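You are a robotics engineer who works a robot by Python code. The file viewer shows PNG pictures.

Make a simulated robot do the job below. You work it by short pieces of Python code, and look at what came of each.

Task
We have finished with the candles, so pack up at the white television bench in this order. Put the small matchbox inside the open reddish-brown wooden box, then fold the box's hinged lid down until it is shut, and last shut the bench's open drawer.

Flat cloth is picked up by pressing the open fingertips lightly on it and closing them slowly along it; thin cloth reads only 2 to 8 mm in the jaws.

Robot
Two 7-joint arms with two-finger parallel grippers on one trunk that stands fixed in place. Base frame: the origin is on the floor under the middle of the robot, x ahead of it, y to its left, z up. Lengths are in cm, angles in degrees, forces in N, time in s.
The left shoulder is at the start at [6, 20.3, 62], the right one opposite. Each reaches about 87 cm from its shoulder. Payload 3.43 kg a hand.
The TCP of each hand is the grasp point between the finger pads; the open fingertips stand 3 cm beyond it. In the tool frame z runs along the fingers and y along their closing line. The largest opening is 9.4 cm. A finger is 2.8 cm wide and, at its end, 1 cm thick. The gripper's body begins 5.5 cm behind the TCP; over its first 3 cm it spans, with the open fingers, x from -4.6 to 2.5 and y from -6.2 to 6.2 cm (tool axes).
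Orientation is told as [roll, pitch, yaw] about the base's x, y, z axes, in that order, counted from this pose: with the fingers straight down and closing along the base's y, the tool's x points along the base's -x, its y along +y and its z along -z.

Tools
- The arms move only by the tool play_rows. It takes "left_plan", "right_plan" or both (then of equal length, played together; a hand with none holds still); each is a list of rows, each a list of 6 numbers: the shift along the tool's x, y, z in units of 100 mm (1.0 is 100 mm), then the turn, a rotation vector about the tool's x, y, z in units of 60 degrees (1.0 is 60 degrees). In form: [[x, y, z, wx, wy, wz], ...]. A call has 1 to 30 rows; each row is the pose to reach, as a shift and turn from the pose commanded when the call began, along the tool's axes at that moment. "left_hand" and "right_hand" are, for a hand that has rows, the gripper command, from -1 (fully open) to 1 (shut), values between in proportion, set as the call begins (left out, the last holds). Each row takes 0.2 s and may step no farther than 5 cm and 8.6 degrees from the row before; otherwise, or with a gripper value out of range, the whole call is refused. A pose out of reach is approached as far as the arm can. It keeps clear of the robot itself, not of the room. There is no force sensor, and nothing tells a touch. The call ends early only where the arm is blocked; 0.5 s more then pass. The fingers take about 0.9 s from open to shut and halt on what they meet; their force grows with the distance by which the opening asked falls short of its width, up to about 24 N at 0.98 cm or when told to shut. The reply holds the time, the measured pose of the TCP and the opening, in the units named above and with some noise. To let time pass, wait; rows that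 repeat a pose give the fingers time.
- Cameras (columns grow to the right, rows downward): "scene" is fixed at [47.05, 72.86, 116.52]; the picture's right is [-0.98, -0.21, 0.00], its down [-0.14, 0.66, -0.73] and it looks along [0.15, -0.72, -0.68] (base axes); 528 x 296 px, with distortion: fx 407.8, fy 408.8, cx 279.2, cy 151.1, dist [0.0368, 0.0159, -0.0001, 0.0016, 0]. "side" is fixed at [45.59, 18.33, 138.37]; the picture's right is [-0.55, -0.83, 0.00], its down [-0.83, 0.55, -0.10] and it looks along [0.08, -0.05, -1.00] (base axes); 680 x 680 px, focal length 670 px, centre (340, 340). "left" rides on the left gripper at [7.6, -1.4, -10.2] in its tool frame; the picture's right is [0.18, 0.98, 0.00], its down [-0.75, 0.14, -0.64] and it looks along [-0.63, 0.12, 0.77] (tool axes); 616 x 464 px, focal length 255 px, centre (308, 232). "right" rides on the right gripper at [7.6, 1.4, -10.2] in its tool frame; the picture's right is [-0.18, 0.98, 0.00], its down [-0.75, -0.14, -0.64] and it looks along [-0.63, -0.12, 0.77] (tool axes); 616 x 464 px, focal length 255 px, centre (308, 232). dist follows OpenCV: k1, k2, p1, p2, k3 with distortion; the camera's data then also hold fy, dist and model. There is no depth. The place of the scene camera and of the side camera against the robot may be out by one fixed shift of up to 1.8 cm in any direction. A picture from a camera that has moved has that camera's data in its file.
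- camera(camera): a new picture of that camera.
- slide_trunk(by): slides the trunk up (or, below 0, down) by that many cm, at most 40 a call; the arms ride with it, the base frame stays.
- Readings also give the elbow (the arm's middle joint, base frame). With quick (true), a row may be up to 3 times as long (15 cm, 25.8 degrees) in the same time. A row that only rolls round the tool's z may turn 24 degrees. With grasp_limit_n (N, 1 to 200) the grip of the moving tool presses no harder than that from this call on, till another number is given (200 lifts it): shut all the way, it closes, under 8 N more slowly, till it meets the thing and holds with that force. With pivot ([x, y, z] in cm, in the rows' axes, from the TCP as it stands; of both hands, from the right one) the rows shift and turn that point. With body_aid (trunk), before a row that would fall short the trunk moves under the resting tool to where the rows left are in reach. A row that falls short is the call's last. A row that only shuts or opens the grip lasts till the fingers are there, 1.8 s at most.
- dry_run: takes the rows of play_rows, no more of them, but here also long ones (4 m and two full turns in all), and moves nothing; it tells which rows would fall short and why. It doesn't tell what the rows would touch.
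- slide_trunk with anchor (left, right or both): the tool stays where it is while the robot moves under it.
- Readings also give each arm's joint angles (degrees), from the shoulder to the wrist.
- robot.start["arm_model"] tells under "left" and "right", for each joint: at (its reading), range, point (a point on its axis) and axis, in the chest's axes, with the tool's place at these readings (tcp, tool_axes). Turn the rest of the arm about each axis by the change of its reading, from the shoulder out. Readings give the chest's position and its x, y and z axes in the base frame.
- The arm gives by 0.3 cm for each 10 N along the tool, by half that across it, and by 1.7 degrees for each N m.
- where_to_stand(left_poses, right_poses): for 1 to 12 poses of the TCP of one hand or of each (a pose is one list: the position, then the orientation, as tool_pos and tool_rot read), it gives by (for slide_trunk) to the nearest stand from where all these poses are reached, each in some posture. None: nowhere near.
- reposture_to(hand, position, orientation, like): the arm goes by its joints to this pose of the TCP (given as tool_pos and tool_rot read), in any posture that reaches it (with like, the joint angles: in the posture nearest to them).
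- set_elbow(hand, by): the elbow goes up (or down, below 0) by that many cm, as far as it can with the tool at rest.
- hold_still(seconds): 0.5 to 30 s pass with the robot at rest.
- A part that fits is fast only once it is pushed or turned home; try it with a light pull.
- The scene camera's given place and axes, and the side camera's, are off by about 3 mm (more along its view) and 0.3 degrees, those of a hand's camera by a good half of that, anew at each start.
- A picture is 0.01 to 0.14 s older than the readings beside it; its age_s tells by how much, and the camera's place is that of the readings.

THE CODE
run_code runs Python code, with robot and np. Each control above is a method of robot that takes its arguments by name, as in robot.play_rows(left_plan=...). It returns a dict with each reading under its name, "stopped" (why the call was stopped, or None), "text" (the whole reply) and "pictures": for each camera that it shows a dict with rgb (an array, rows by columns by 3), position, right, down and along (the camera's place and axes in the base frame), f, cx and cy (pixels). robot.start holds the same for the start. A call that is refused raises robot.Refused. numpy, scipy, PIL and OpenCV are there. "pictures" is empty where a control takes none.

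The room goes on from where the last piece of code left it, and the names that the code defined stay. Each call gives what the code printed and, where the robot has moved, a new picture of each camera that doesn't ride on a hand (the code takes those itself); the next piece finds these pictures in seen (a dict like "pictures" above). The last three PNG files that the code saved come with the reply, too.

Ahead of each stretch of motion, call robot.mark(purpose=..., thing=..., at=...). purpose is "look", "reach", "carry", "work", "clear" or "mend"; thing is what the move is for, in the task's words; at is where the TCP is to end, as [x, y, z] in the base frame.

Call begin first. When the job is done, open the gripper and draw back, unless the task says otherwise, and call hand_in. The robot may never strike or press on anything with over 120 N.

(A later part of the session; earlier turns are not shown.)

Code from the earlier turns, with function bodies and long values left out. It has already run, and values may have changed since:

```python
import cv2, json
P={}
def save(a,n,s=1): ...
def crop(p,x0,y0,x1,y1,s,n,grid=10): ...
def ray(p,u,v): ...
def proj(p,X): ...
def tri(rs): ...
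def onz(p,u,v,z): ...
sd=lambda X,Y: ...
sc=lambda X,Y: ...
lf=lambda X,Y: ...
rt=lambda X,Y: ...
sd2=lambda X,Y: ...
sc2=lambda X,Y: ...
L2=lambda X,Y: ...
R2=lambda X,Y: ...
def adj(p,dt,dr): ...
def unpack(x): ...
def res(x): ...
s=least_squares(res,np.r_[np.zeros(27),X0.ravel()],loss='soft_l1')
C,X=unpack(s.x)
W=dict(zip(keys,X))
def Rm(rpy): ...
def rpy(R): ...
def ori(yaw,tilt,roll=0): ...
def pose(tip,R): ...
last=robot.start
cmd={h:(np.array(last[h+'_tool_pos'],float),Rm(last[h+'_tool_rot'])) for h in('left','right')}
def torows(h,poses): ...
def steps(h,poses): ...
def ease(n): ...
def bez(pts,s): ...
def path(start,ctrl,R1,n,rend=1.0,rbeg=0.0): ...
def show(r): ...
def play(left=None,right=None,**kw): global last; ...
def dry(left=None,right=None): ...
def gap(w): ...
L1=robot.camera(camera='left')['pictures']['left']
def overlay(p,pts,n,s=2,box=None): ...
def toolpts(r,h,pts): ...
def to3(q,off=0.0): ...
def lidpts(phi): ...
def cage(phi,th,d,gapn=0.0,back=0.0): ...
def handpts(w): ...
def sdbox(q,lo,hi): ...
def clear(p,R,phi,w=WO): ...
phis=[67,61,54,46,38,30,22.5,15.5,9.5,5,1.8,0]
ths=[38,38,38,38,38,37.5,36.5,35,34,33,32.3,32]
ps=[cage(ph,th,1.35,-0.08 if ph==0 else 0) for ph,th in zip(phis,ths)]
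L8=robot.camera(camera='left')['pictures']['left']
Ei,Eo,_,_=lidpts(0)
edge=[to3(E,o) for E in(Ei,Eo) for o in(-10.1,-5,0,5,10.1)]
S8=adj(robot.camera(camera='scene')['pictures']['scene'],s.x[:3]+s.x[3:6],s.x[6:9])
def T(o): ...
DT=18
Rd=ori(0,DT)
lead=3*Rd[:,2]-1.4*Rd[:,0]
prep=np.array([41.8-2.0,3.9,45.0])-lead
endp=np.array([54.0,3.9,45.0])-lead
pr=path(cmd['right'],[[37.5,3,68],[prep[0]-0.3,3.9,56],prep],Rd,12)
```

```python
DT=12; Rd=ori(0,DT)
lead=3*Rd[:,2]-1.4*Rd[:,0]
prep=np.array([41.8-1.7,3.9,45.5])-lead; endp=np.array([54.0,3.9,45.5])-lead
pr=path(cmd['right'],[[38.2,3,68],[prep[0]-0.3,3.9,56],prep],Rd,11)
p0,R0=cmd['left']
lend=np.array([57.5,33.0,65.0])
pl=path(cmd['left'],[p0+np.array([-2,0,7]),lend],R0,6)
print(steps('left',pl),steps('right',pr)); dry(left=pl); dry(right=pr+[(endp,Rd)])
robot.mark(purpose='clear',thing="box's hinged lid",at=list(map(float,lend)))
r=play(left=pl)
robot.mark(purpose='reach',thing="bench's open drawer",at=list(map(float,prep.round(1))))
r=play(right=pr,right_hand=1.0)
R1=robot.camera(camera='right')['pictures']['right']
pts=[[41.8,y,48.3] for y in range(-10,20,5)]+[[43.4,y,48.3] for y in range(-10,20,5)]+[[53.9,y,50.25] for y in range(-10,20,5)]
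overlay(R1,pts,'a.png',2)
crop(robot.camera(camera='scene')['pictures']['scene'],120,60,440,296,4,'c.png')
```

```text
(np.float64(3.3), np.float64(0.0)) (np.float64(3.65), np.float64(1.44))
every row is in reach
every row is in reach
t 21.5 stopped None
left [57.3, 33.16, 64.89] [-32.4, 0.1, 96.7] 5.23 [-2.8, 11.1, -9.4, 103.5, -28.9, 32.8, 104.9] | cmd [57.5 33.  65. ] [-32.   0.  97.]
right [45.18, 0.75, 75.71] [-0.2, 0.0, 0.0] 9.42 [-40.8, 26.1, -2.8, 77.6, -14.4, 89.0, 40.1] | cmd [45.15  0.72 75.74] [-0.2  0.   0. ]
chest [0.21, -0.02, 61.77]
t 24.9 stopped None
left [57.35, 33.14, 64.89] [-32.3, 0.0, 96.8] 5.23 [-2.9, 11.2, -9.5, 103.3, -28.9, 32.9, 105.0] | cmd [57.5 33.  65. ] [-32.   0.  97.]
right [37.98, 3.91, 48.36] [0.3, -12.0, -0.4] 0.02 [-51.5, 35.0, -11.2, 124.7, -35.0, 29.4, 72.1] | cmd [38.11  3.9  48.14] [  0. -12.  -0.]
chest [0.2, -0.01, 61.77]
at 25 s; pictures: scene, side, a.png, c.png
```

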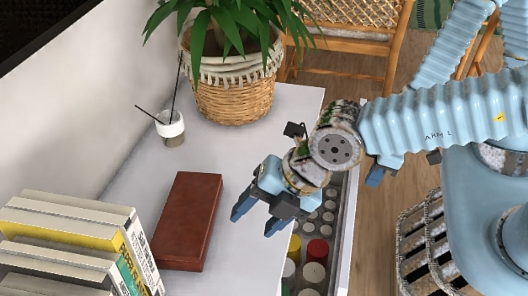

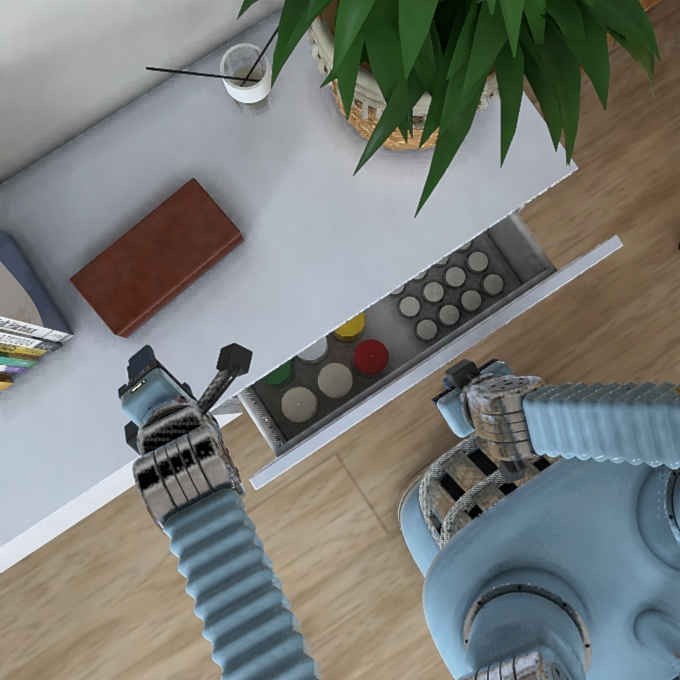

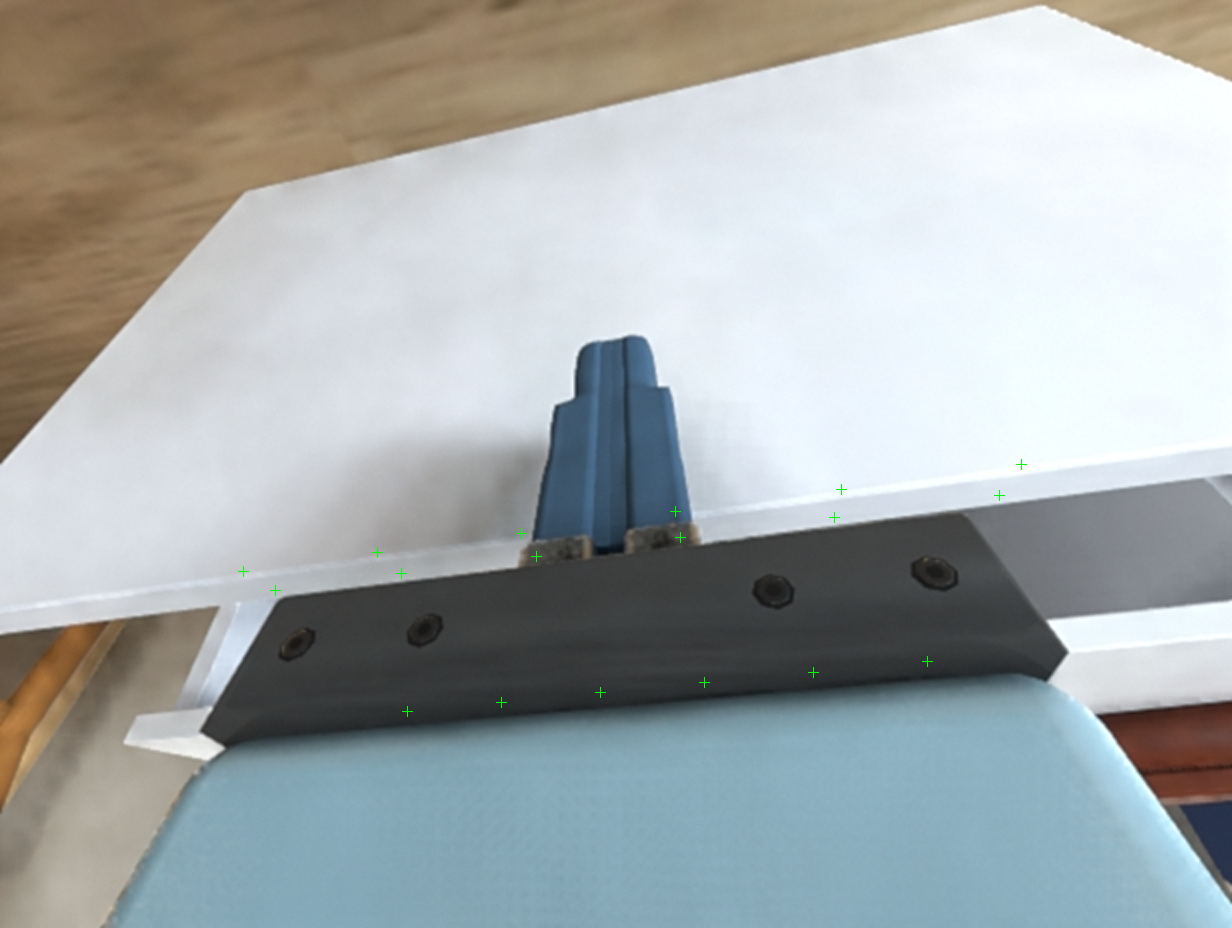

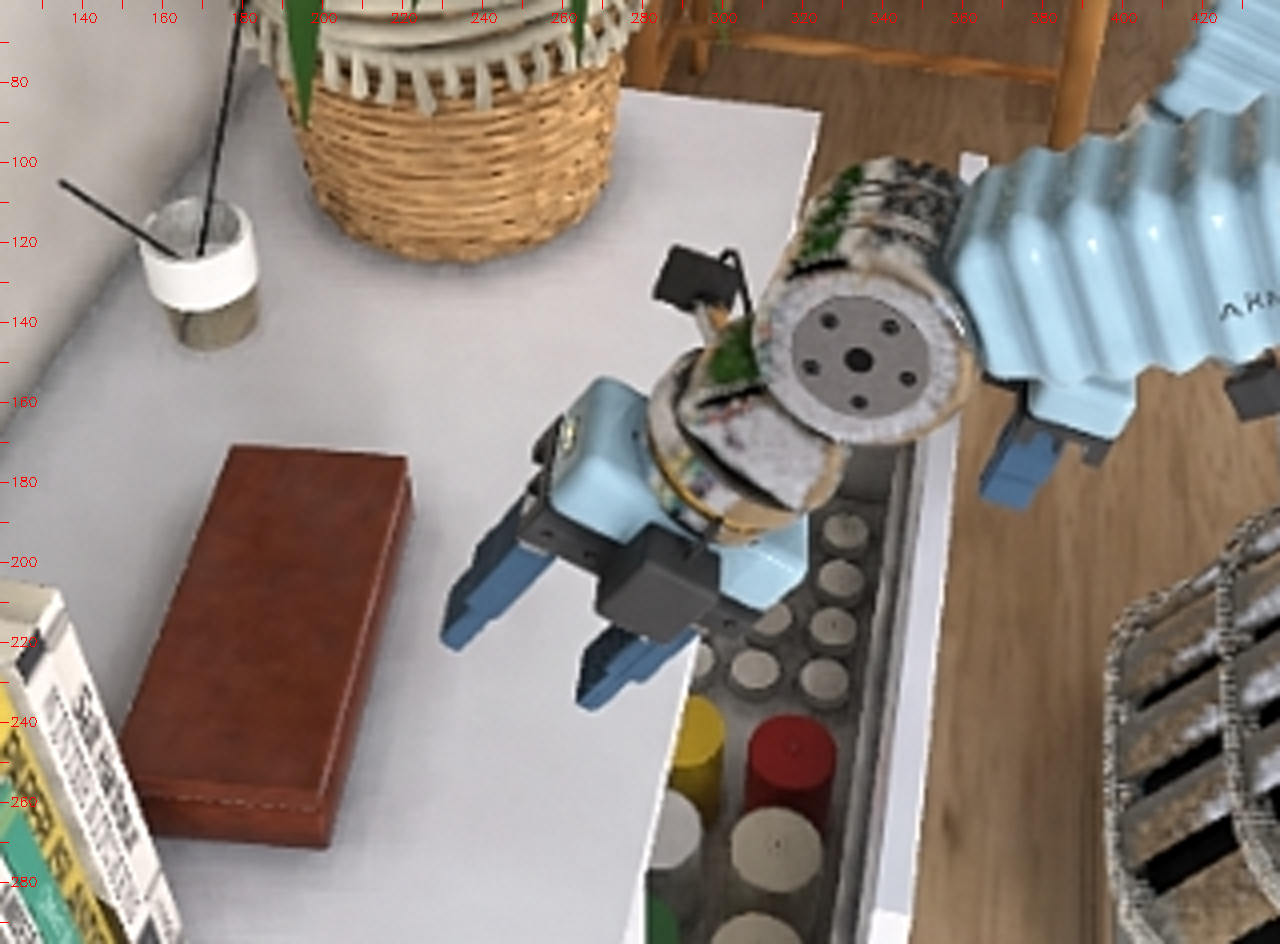

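```python
scl=[(196,92),(143,45),(223.5,61),(244,58),(265,76),(301,72),(318,55),(327,48),(177,37),(285,45)]
sdl=[(415,217),(353,175),(502,168),(568,165),(604,110),(655,88),(272,90),(411,140),(420,148)]
for a_ in sdl:
    for b_ in scl:
        X,e=tri([ray(C['side'],*a_),ray(C['scene'],*b_)])
        if e[0]<0.5: print(a_,b_,X.round(1),e)
crop(seen['scene'],130,0,350,130,6,'a.png')
crop(seen['side'],260,0,680,260,3,'b.png')
print(last['right_elbow'])
```

```text
(415, 217) (301, 72) [56.5  1.7 71.9] [0.08, 0.08]
(353, 175) (265, 76) [63.5  4.5 71.8] [0.06, 0.06]
(568, 165) (327, 48) [ 53.  -16.3  68. ] [0.26, 0.26]
(604, 110) (318, 55) [ 56.7 -28.4  59.1] [0.21, 0.21]
(272, 90) (196, 92) [78.4  5.4 66.3] [0.13, 0.13]
(411, 140) (265, 76) [65.4 -4.4 65.9] [0.35, 0.35]
(420, 148) (285, 45) [60.8 -1.5 75.8] [0.24, 0.24]
[20.91, -13.18, 92.57]
at 25 s; pictures: a.png, b.png
```

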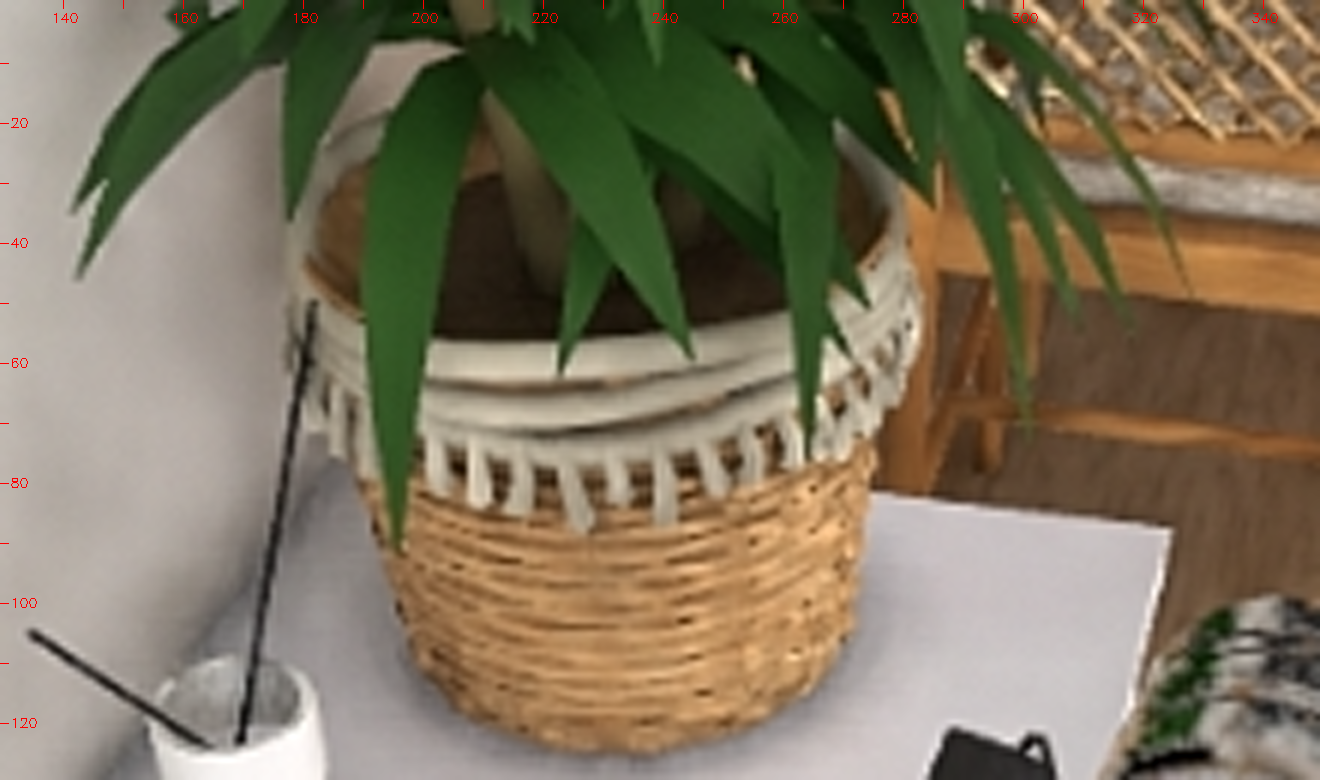

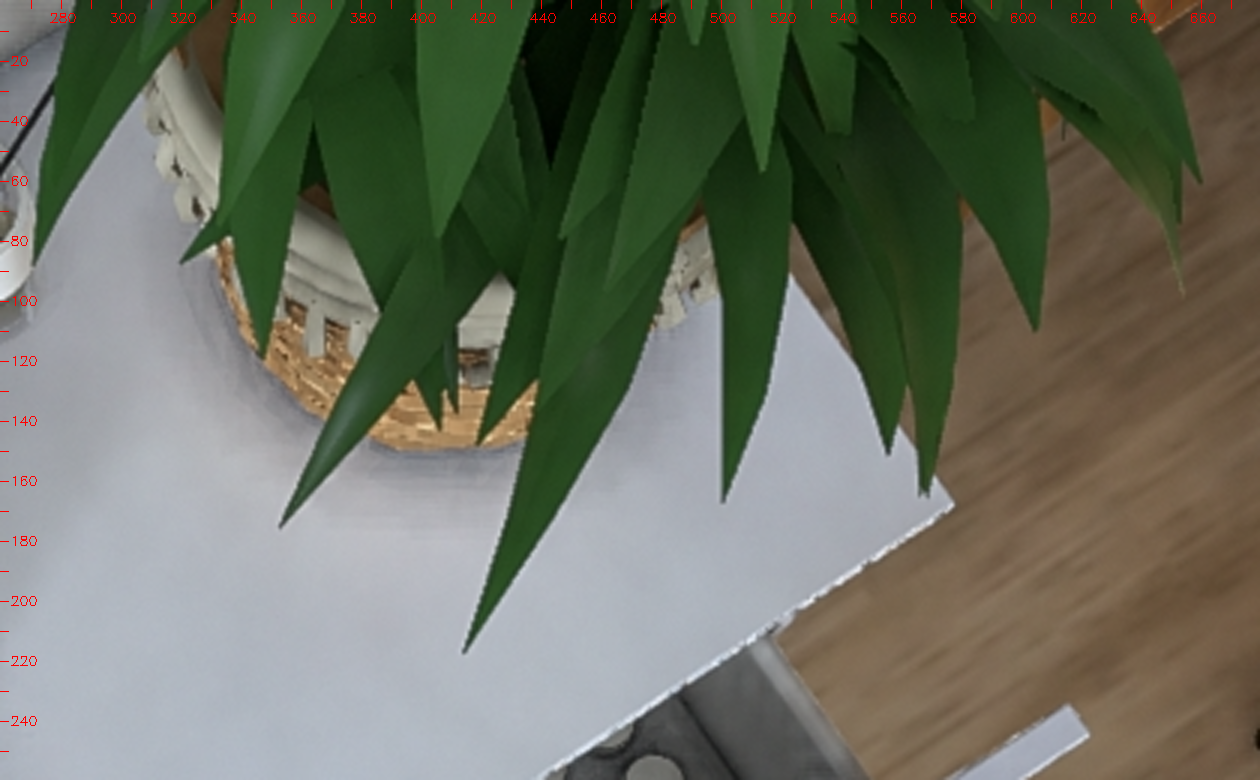

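```python
cmd['right']=(np.array(last['right_tool_pos'],float),cmd['right'][1])
c0=cmd['right'][0]+lead
xs=[40.6,41.3,41.9,42.6,43.6,44.8,46.1,47.4,48.7,49.9,51.0,51.9,52.7,53.3,53.7,54.0]
pp=[]
for x in xs:
    k=(x-c0[0])/(54.0-c0[0]); R=ori(0,12+8*k)
    pp.append((np.array([x,3.9,c0[2]])-(3*R[:,2]-1.4*R[:,0]),R))
print(c0,steps('right',pp)); dry(right=pp)
robot.mark(purpose='work',thing="bench's open drawer",at=list(map(float,pp[-1][0].round(1))))
r=play(right=pp)
R=Rm(r['right_tool_rot']); print('lead corner',np.array(r['right_tool_pos'])+3*R[:,2]-1.4*R[:,0])
R2p=robot.camera(camera='right')['pictures']['right']
save(R2p['rgb'],'a.png',2)
crop(robot.camera(camera='side')['pictures']['side'],130,130,640,500,3,'c.png')
```

```text
[39.97314171  3.91       45.71663356] (np.float64(1.27), np.float64(0.74))
every row is in reach
t 28.4 stopped None
left [57.29, 33.13, 64.94] [-32.3, 0.0, 96.8] 5.23 [-2.9, 11.2, -9.5, 103.4, -28.9, 32.9, 105.0] | cmd [57.5 33.  65. ] [-32.   0.  97.]
right [51.26, 3.85, 48.02] [0.3, -19.5, -0.1] 0.02 [-42.9, 44.3, -13.5, 106.0, -37.4, 29.6, 63.0] | cmd [51.66  3.9  48.06] [  0. -20.   0.]
chest [0.0, 0.07, 61.8]
lead corner [53.58112882  3.86165678 45.65944389]
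at 28 s; pictures: scene, side, a.png, c.png
```

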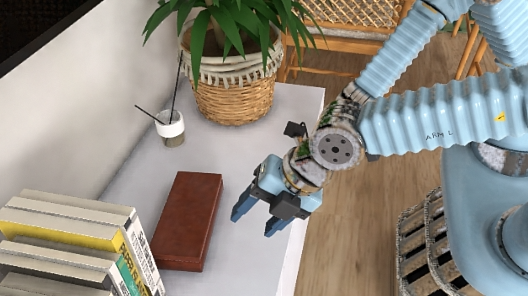

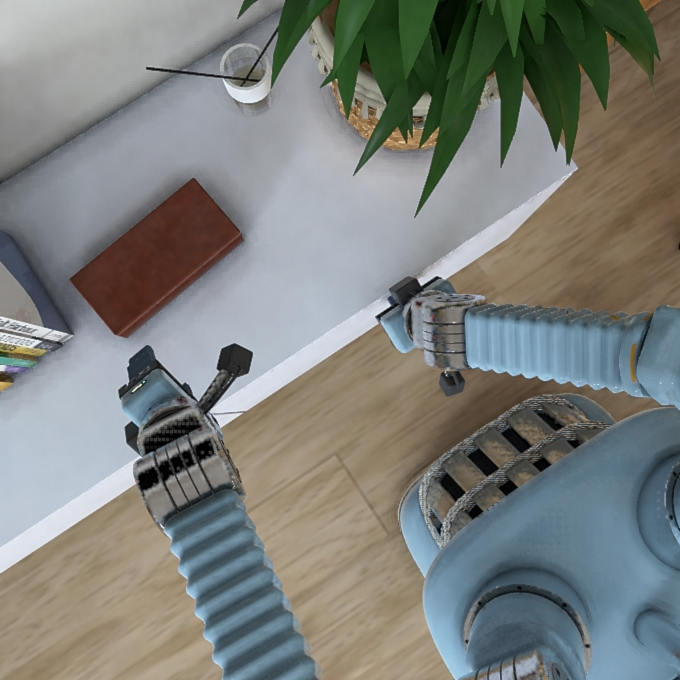

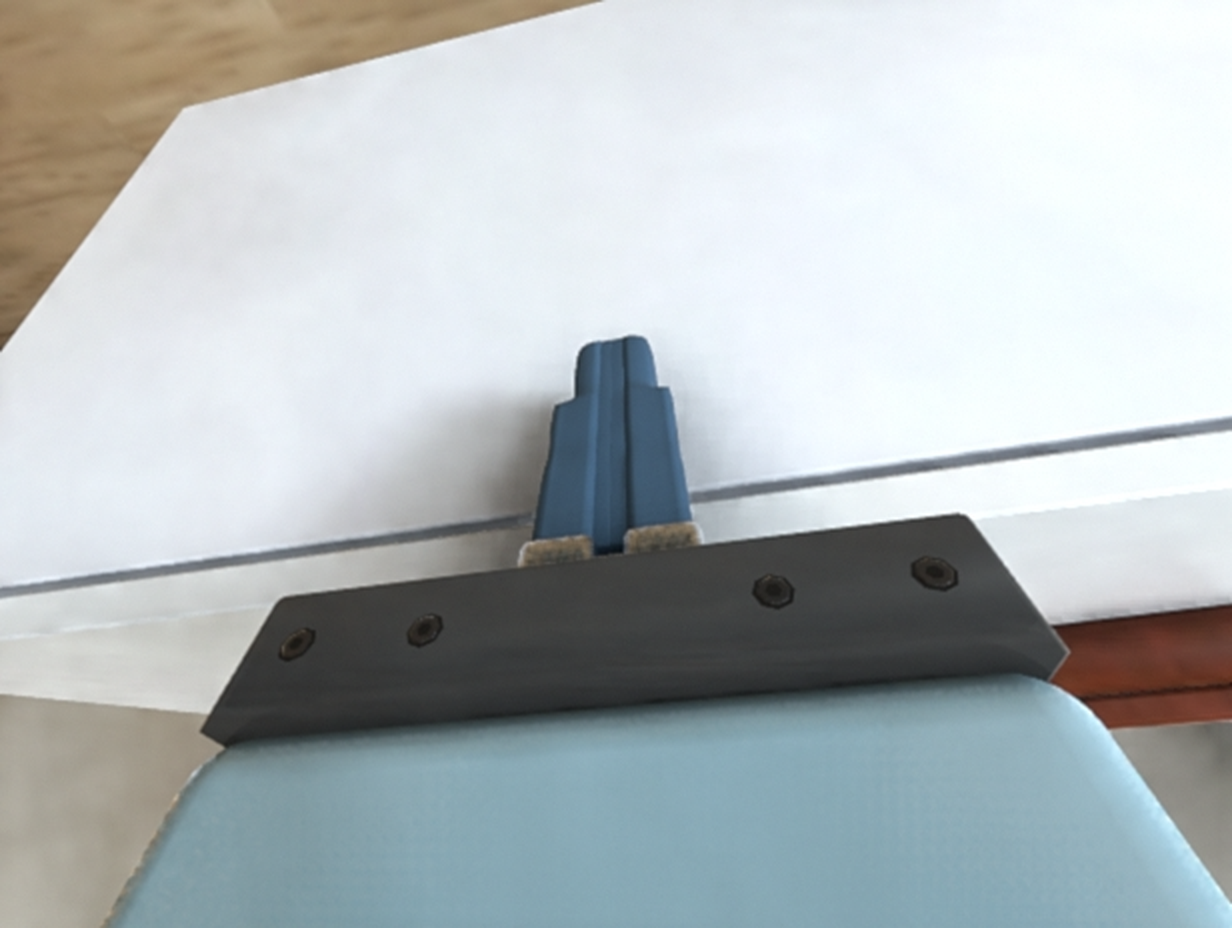

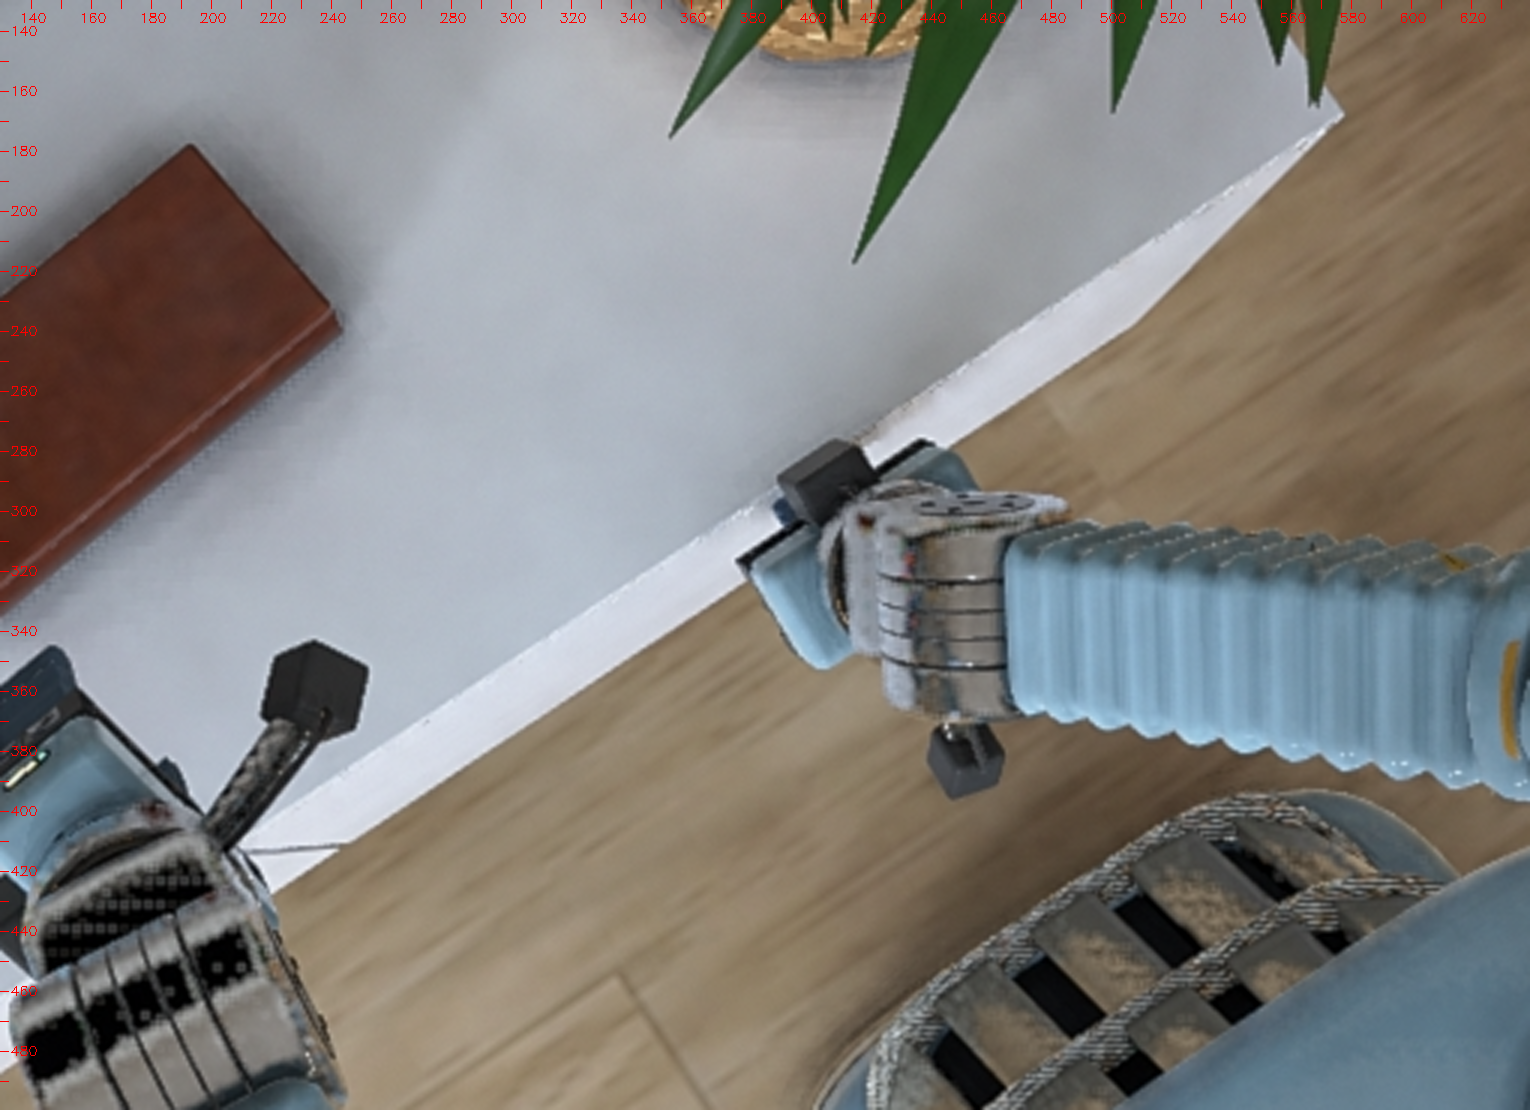

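```python
S9=robot.camera(camera='side')['pictures']['side']
crop(S9,200,370,300,440,12,'a.png')
crop(robot.camera(camera='scene')['pictures']['scene'],250,200,330,296,10,'b.png')
def edge_off(img,pts):
    g=cv2.GaussianBlur(np.asarray(img).astype(np.float32)[:,:,2],(0,0),0.6); out=[]
    from scipy.ndimage import map_coordinates
    for y in pts:
        xs=np.arange(51.5,55,0.02); uv=np.array([proj(C['side'],[x,y,12.4]) for x in xs])-0.5
        pr_=map_coordinates(g,[uv[:,1],uv[:,0]],order=1); out.append(round(float(xs[np.argmax(np.gradient(pr_))]),2))
    return out
print('drawer',edge_off(S9['rgb'],[-22,-18,-14,14,18,22,26,29,32]))
print('door now',edge_off(S9['rgb'],[35.5,36.5,37.5,62,66,70,75,80]))
print('door start',edge_off(P['side']['rgb'],[35.5,36.5,37.5,42,50,62,66,70,75,80]))
```

```text
drawer [53.64, 53.66, 53.6, 53.64, 53.58, 53.7, 53.66, 53.66, 53.68]
door now [53.7, 53.72, 53.7, 53.72, 53.64, 53.72, 53.74, 53.78]
door start [53.7, 53.72, 53.7, 53.66, 53.68, 53.72, 53.64, 53.72, 53.74, 53.78]
at 28 s; pictures: a.png, b.png
```

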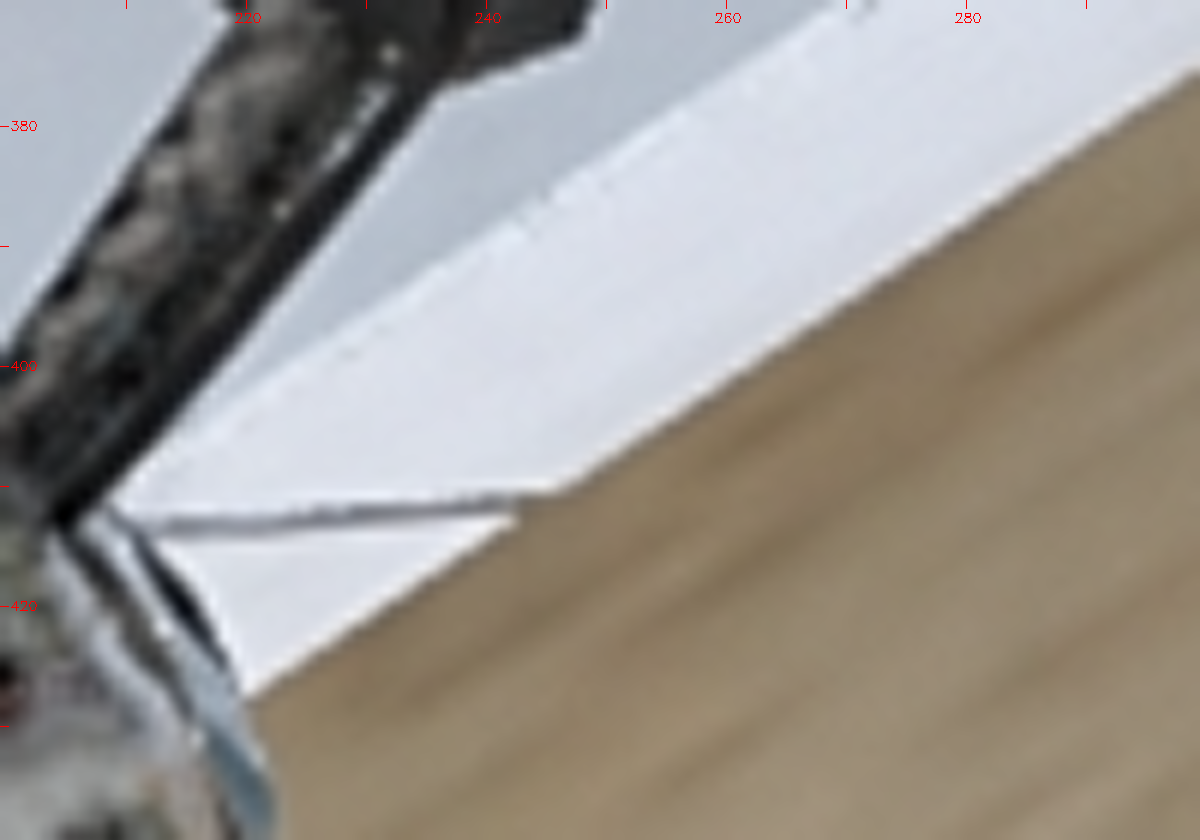

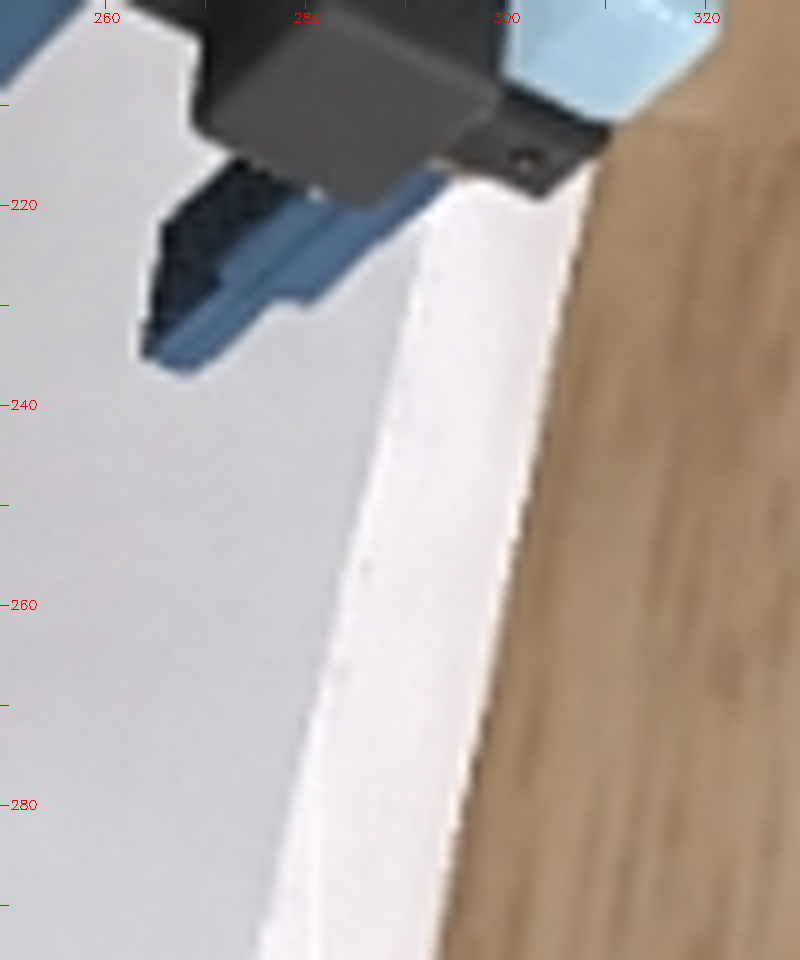

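```python
p0,R0=cmd['right']
rend=np.array([42.5,3.0,60.0])
pb=path(cmd['right'],[p0+np.array([-6,0,1.5]),rend],R0,6)
dry(right=pb)
robot.mark(purpose='clear',thing="bench's drawer",at=list(map(float,rend)))
r=play(right=pb,right_hand=-1.0)
S10=robot.camera(camera='side')['pictures']['side']
print('drawer',edge_off(S10['rgb'],[-22,-18,-14,14,18,22,26,29,32]))
save(robot.camera(camera='right')['pictures']['right']['rgb'],'a.png',2)
save(robot.camera(camera='scene')['pictures']['scene']['rgb'],'b.png',3)
```

```text
every row is in reach
t 29.9 stopped None
left [57.35, 33.14, 64.89] [-32.3, 0.0, 96.8] 5.23 [-2.9, 11.2, -9.5, 103.3, -28.9, 32.9, 105.0] | cmd [57.5 33.  65. ] [-32.   0.  97.]
right [42.48, 2.91, 59.92] [0.4, -20.1, -0.2] 9.43 [-53.8, 23.5, -12.6, 116.3, -34.3, 43.4, 64.6] | cmd [42.5  3.  60. ] [  0. -20.   0.]
chest [0.05, 0.07, 61.79]
drawer [53.64, 53.66, 53.6, 53.64, 53.58, 53.7, 53.66, 53.68, 53.68]
at 30 s; pictures: scene, side, a.png, b.png
```

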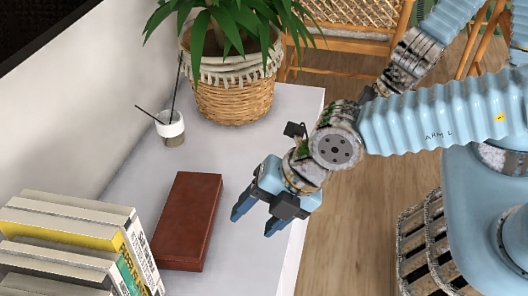

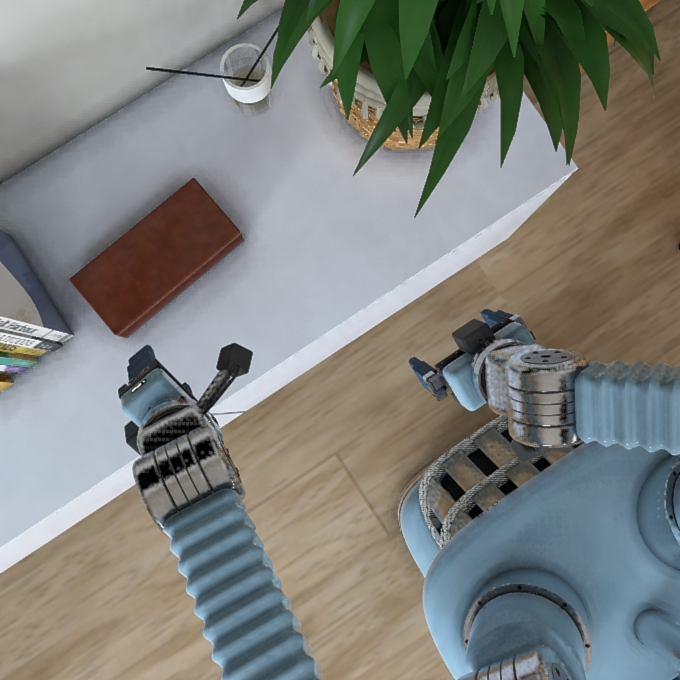

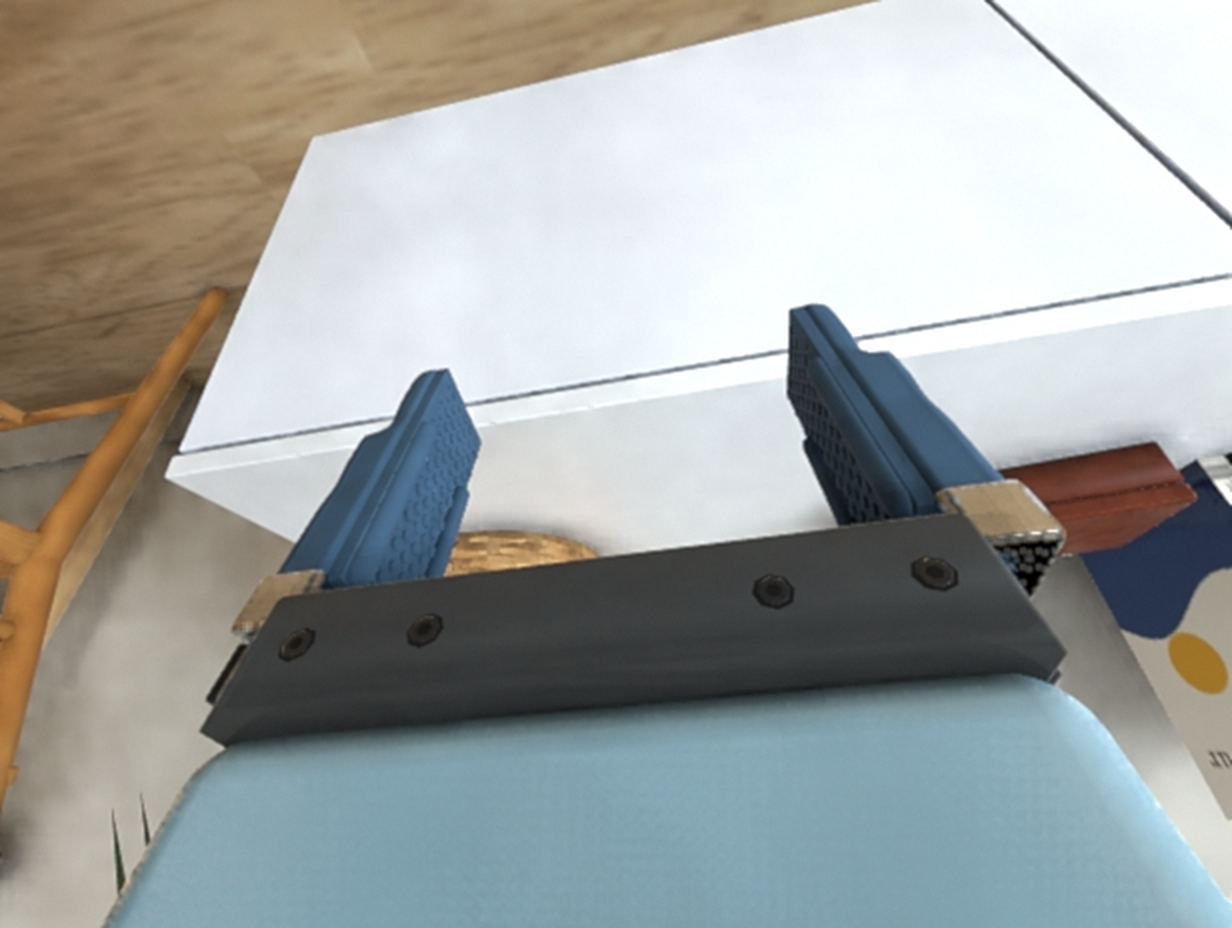

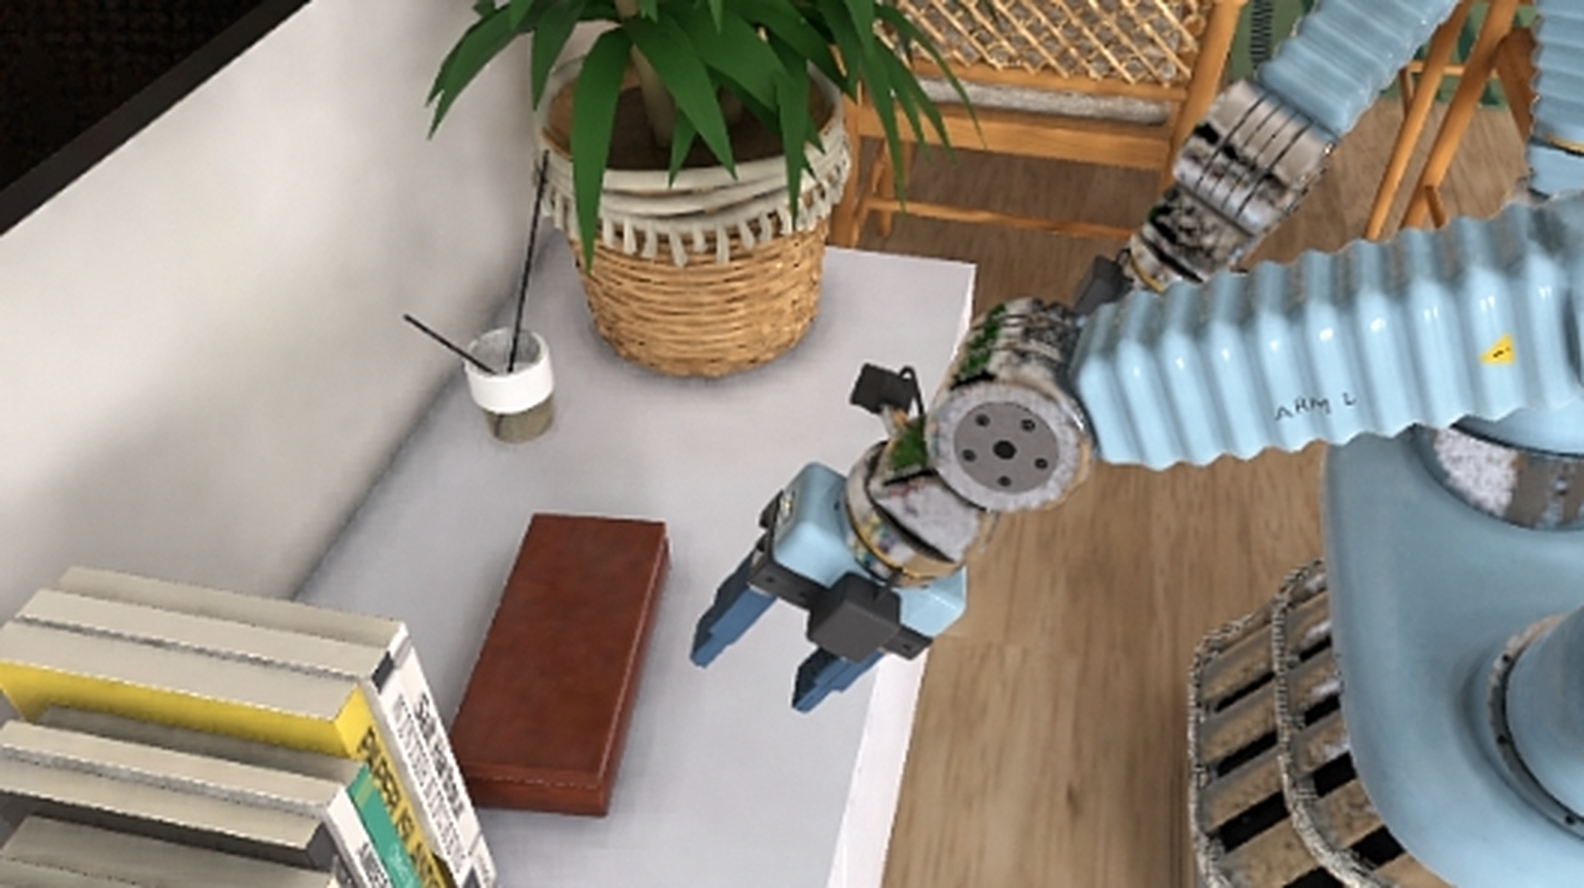

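Request:
hand_in()

```text
Handed in.
```

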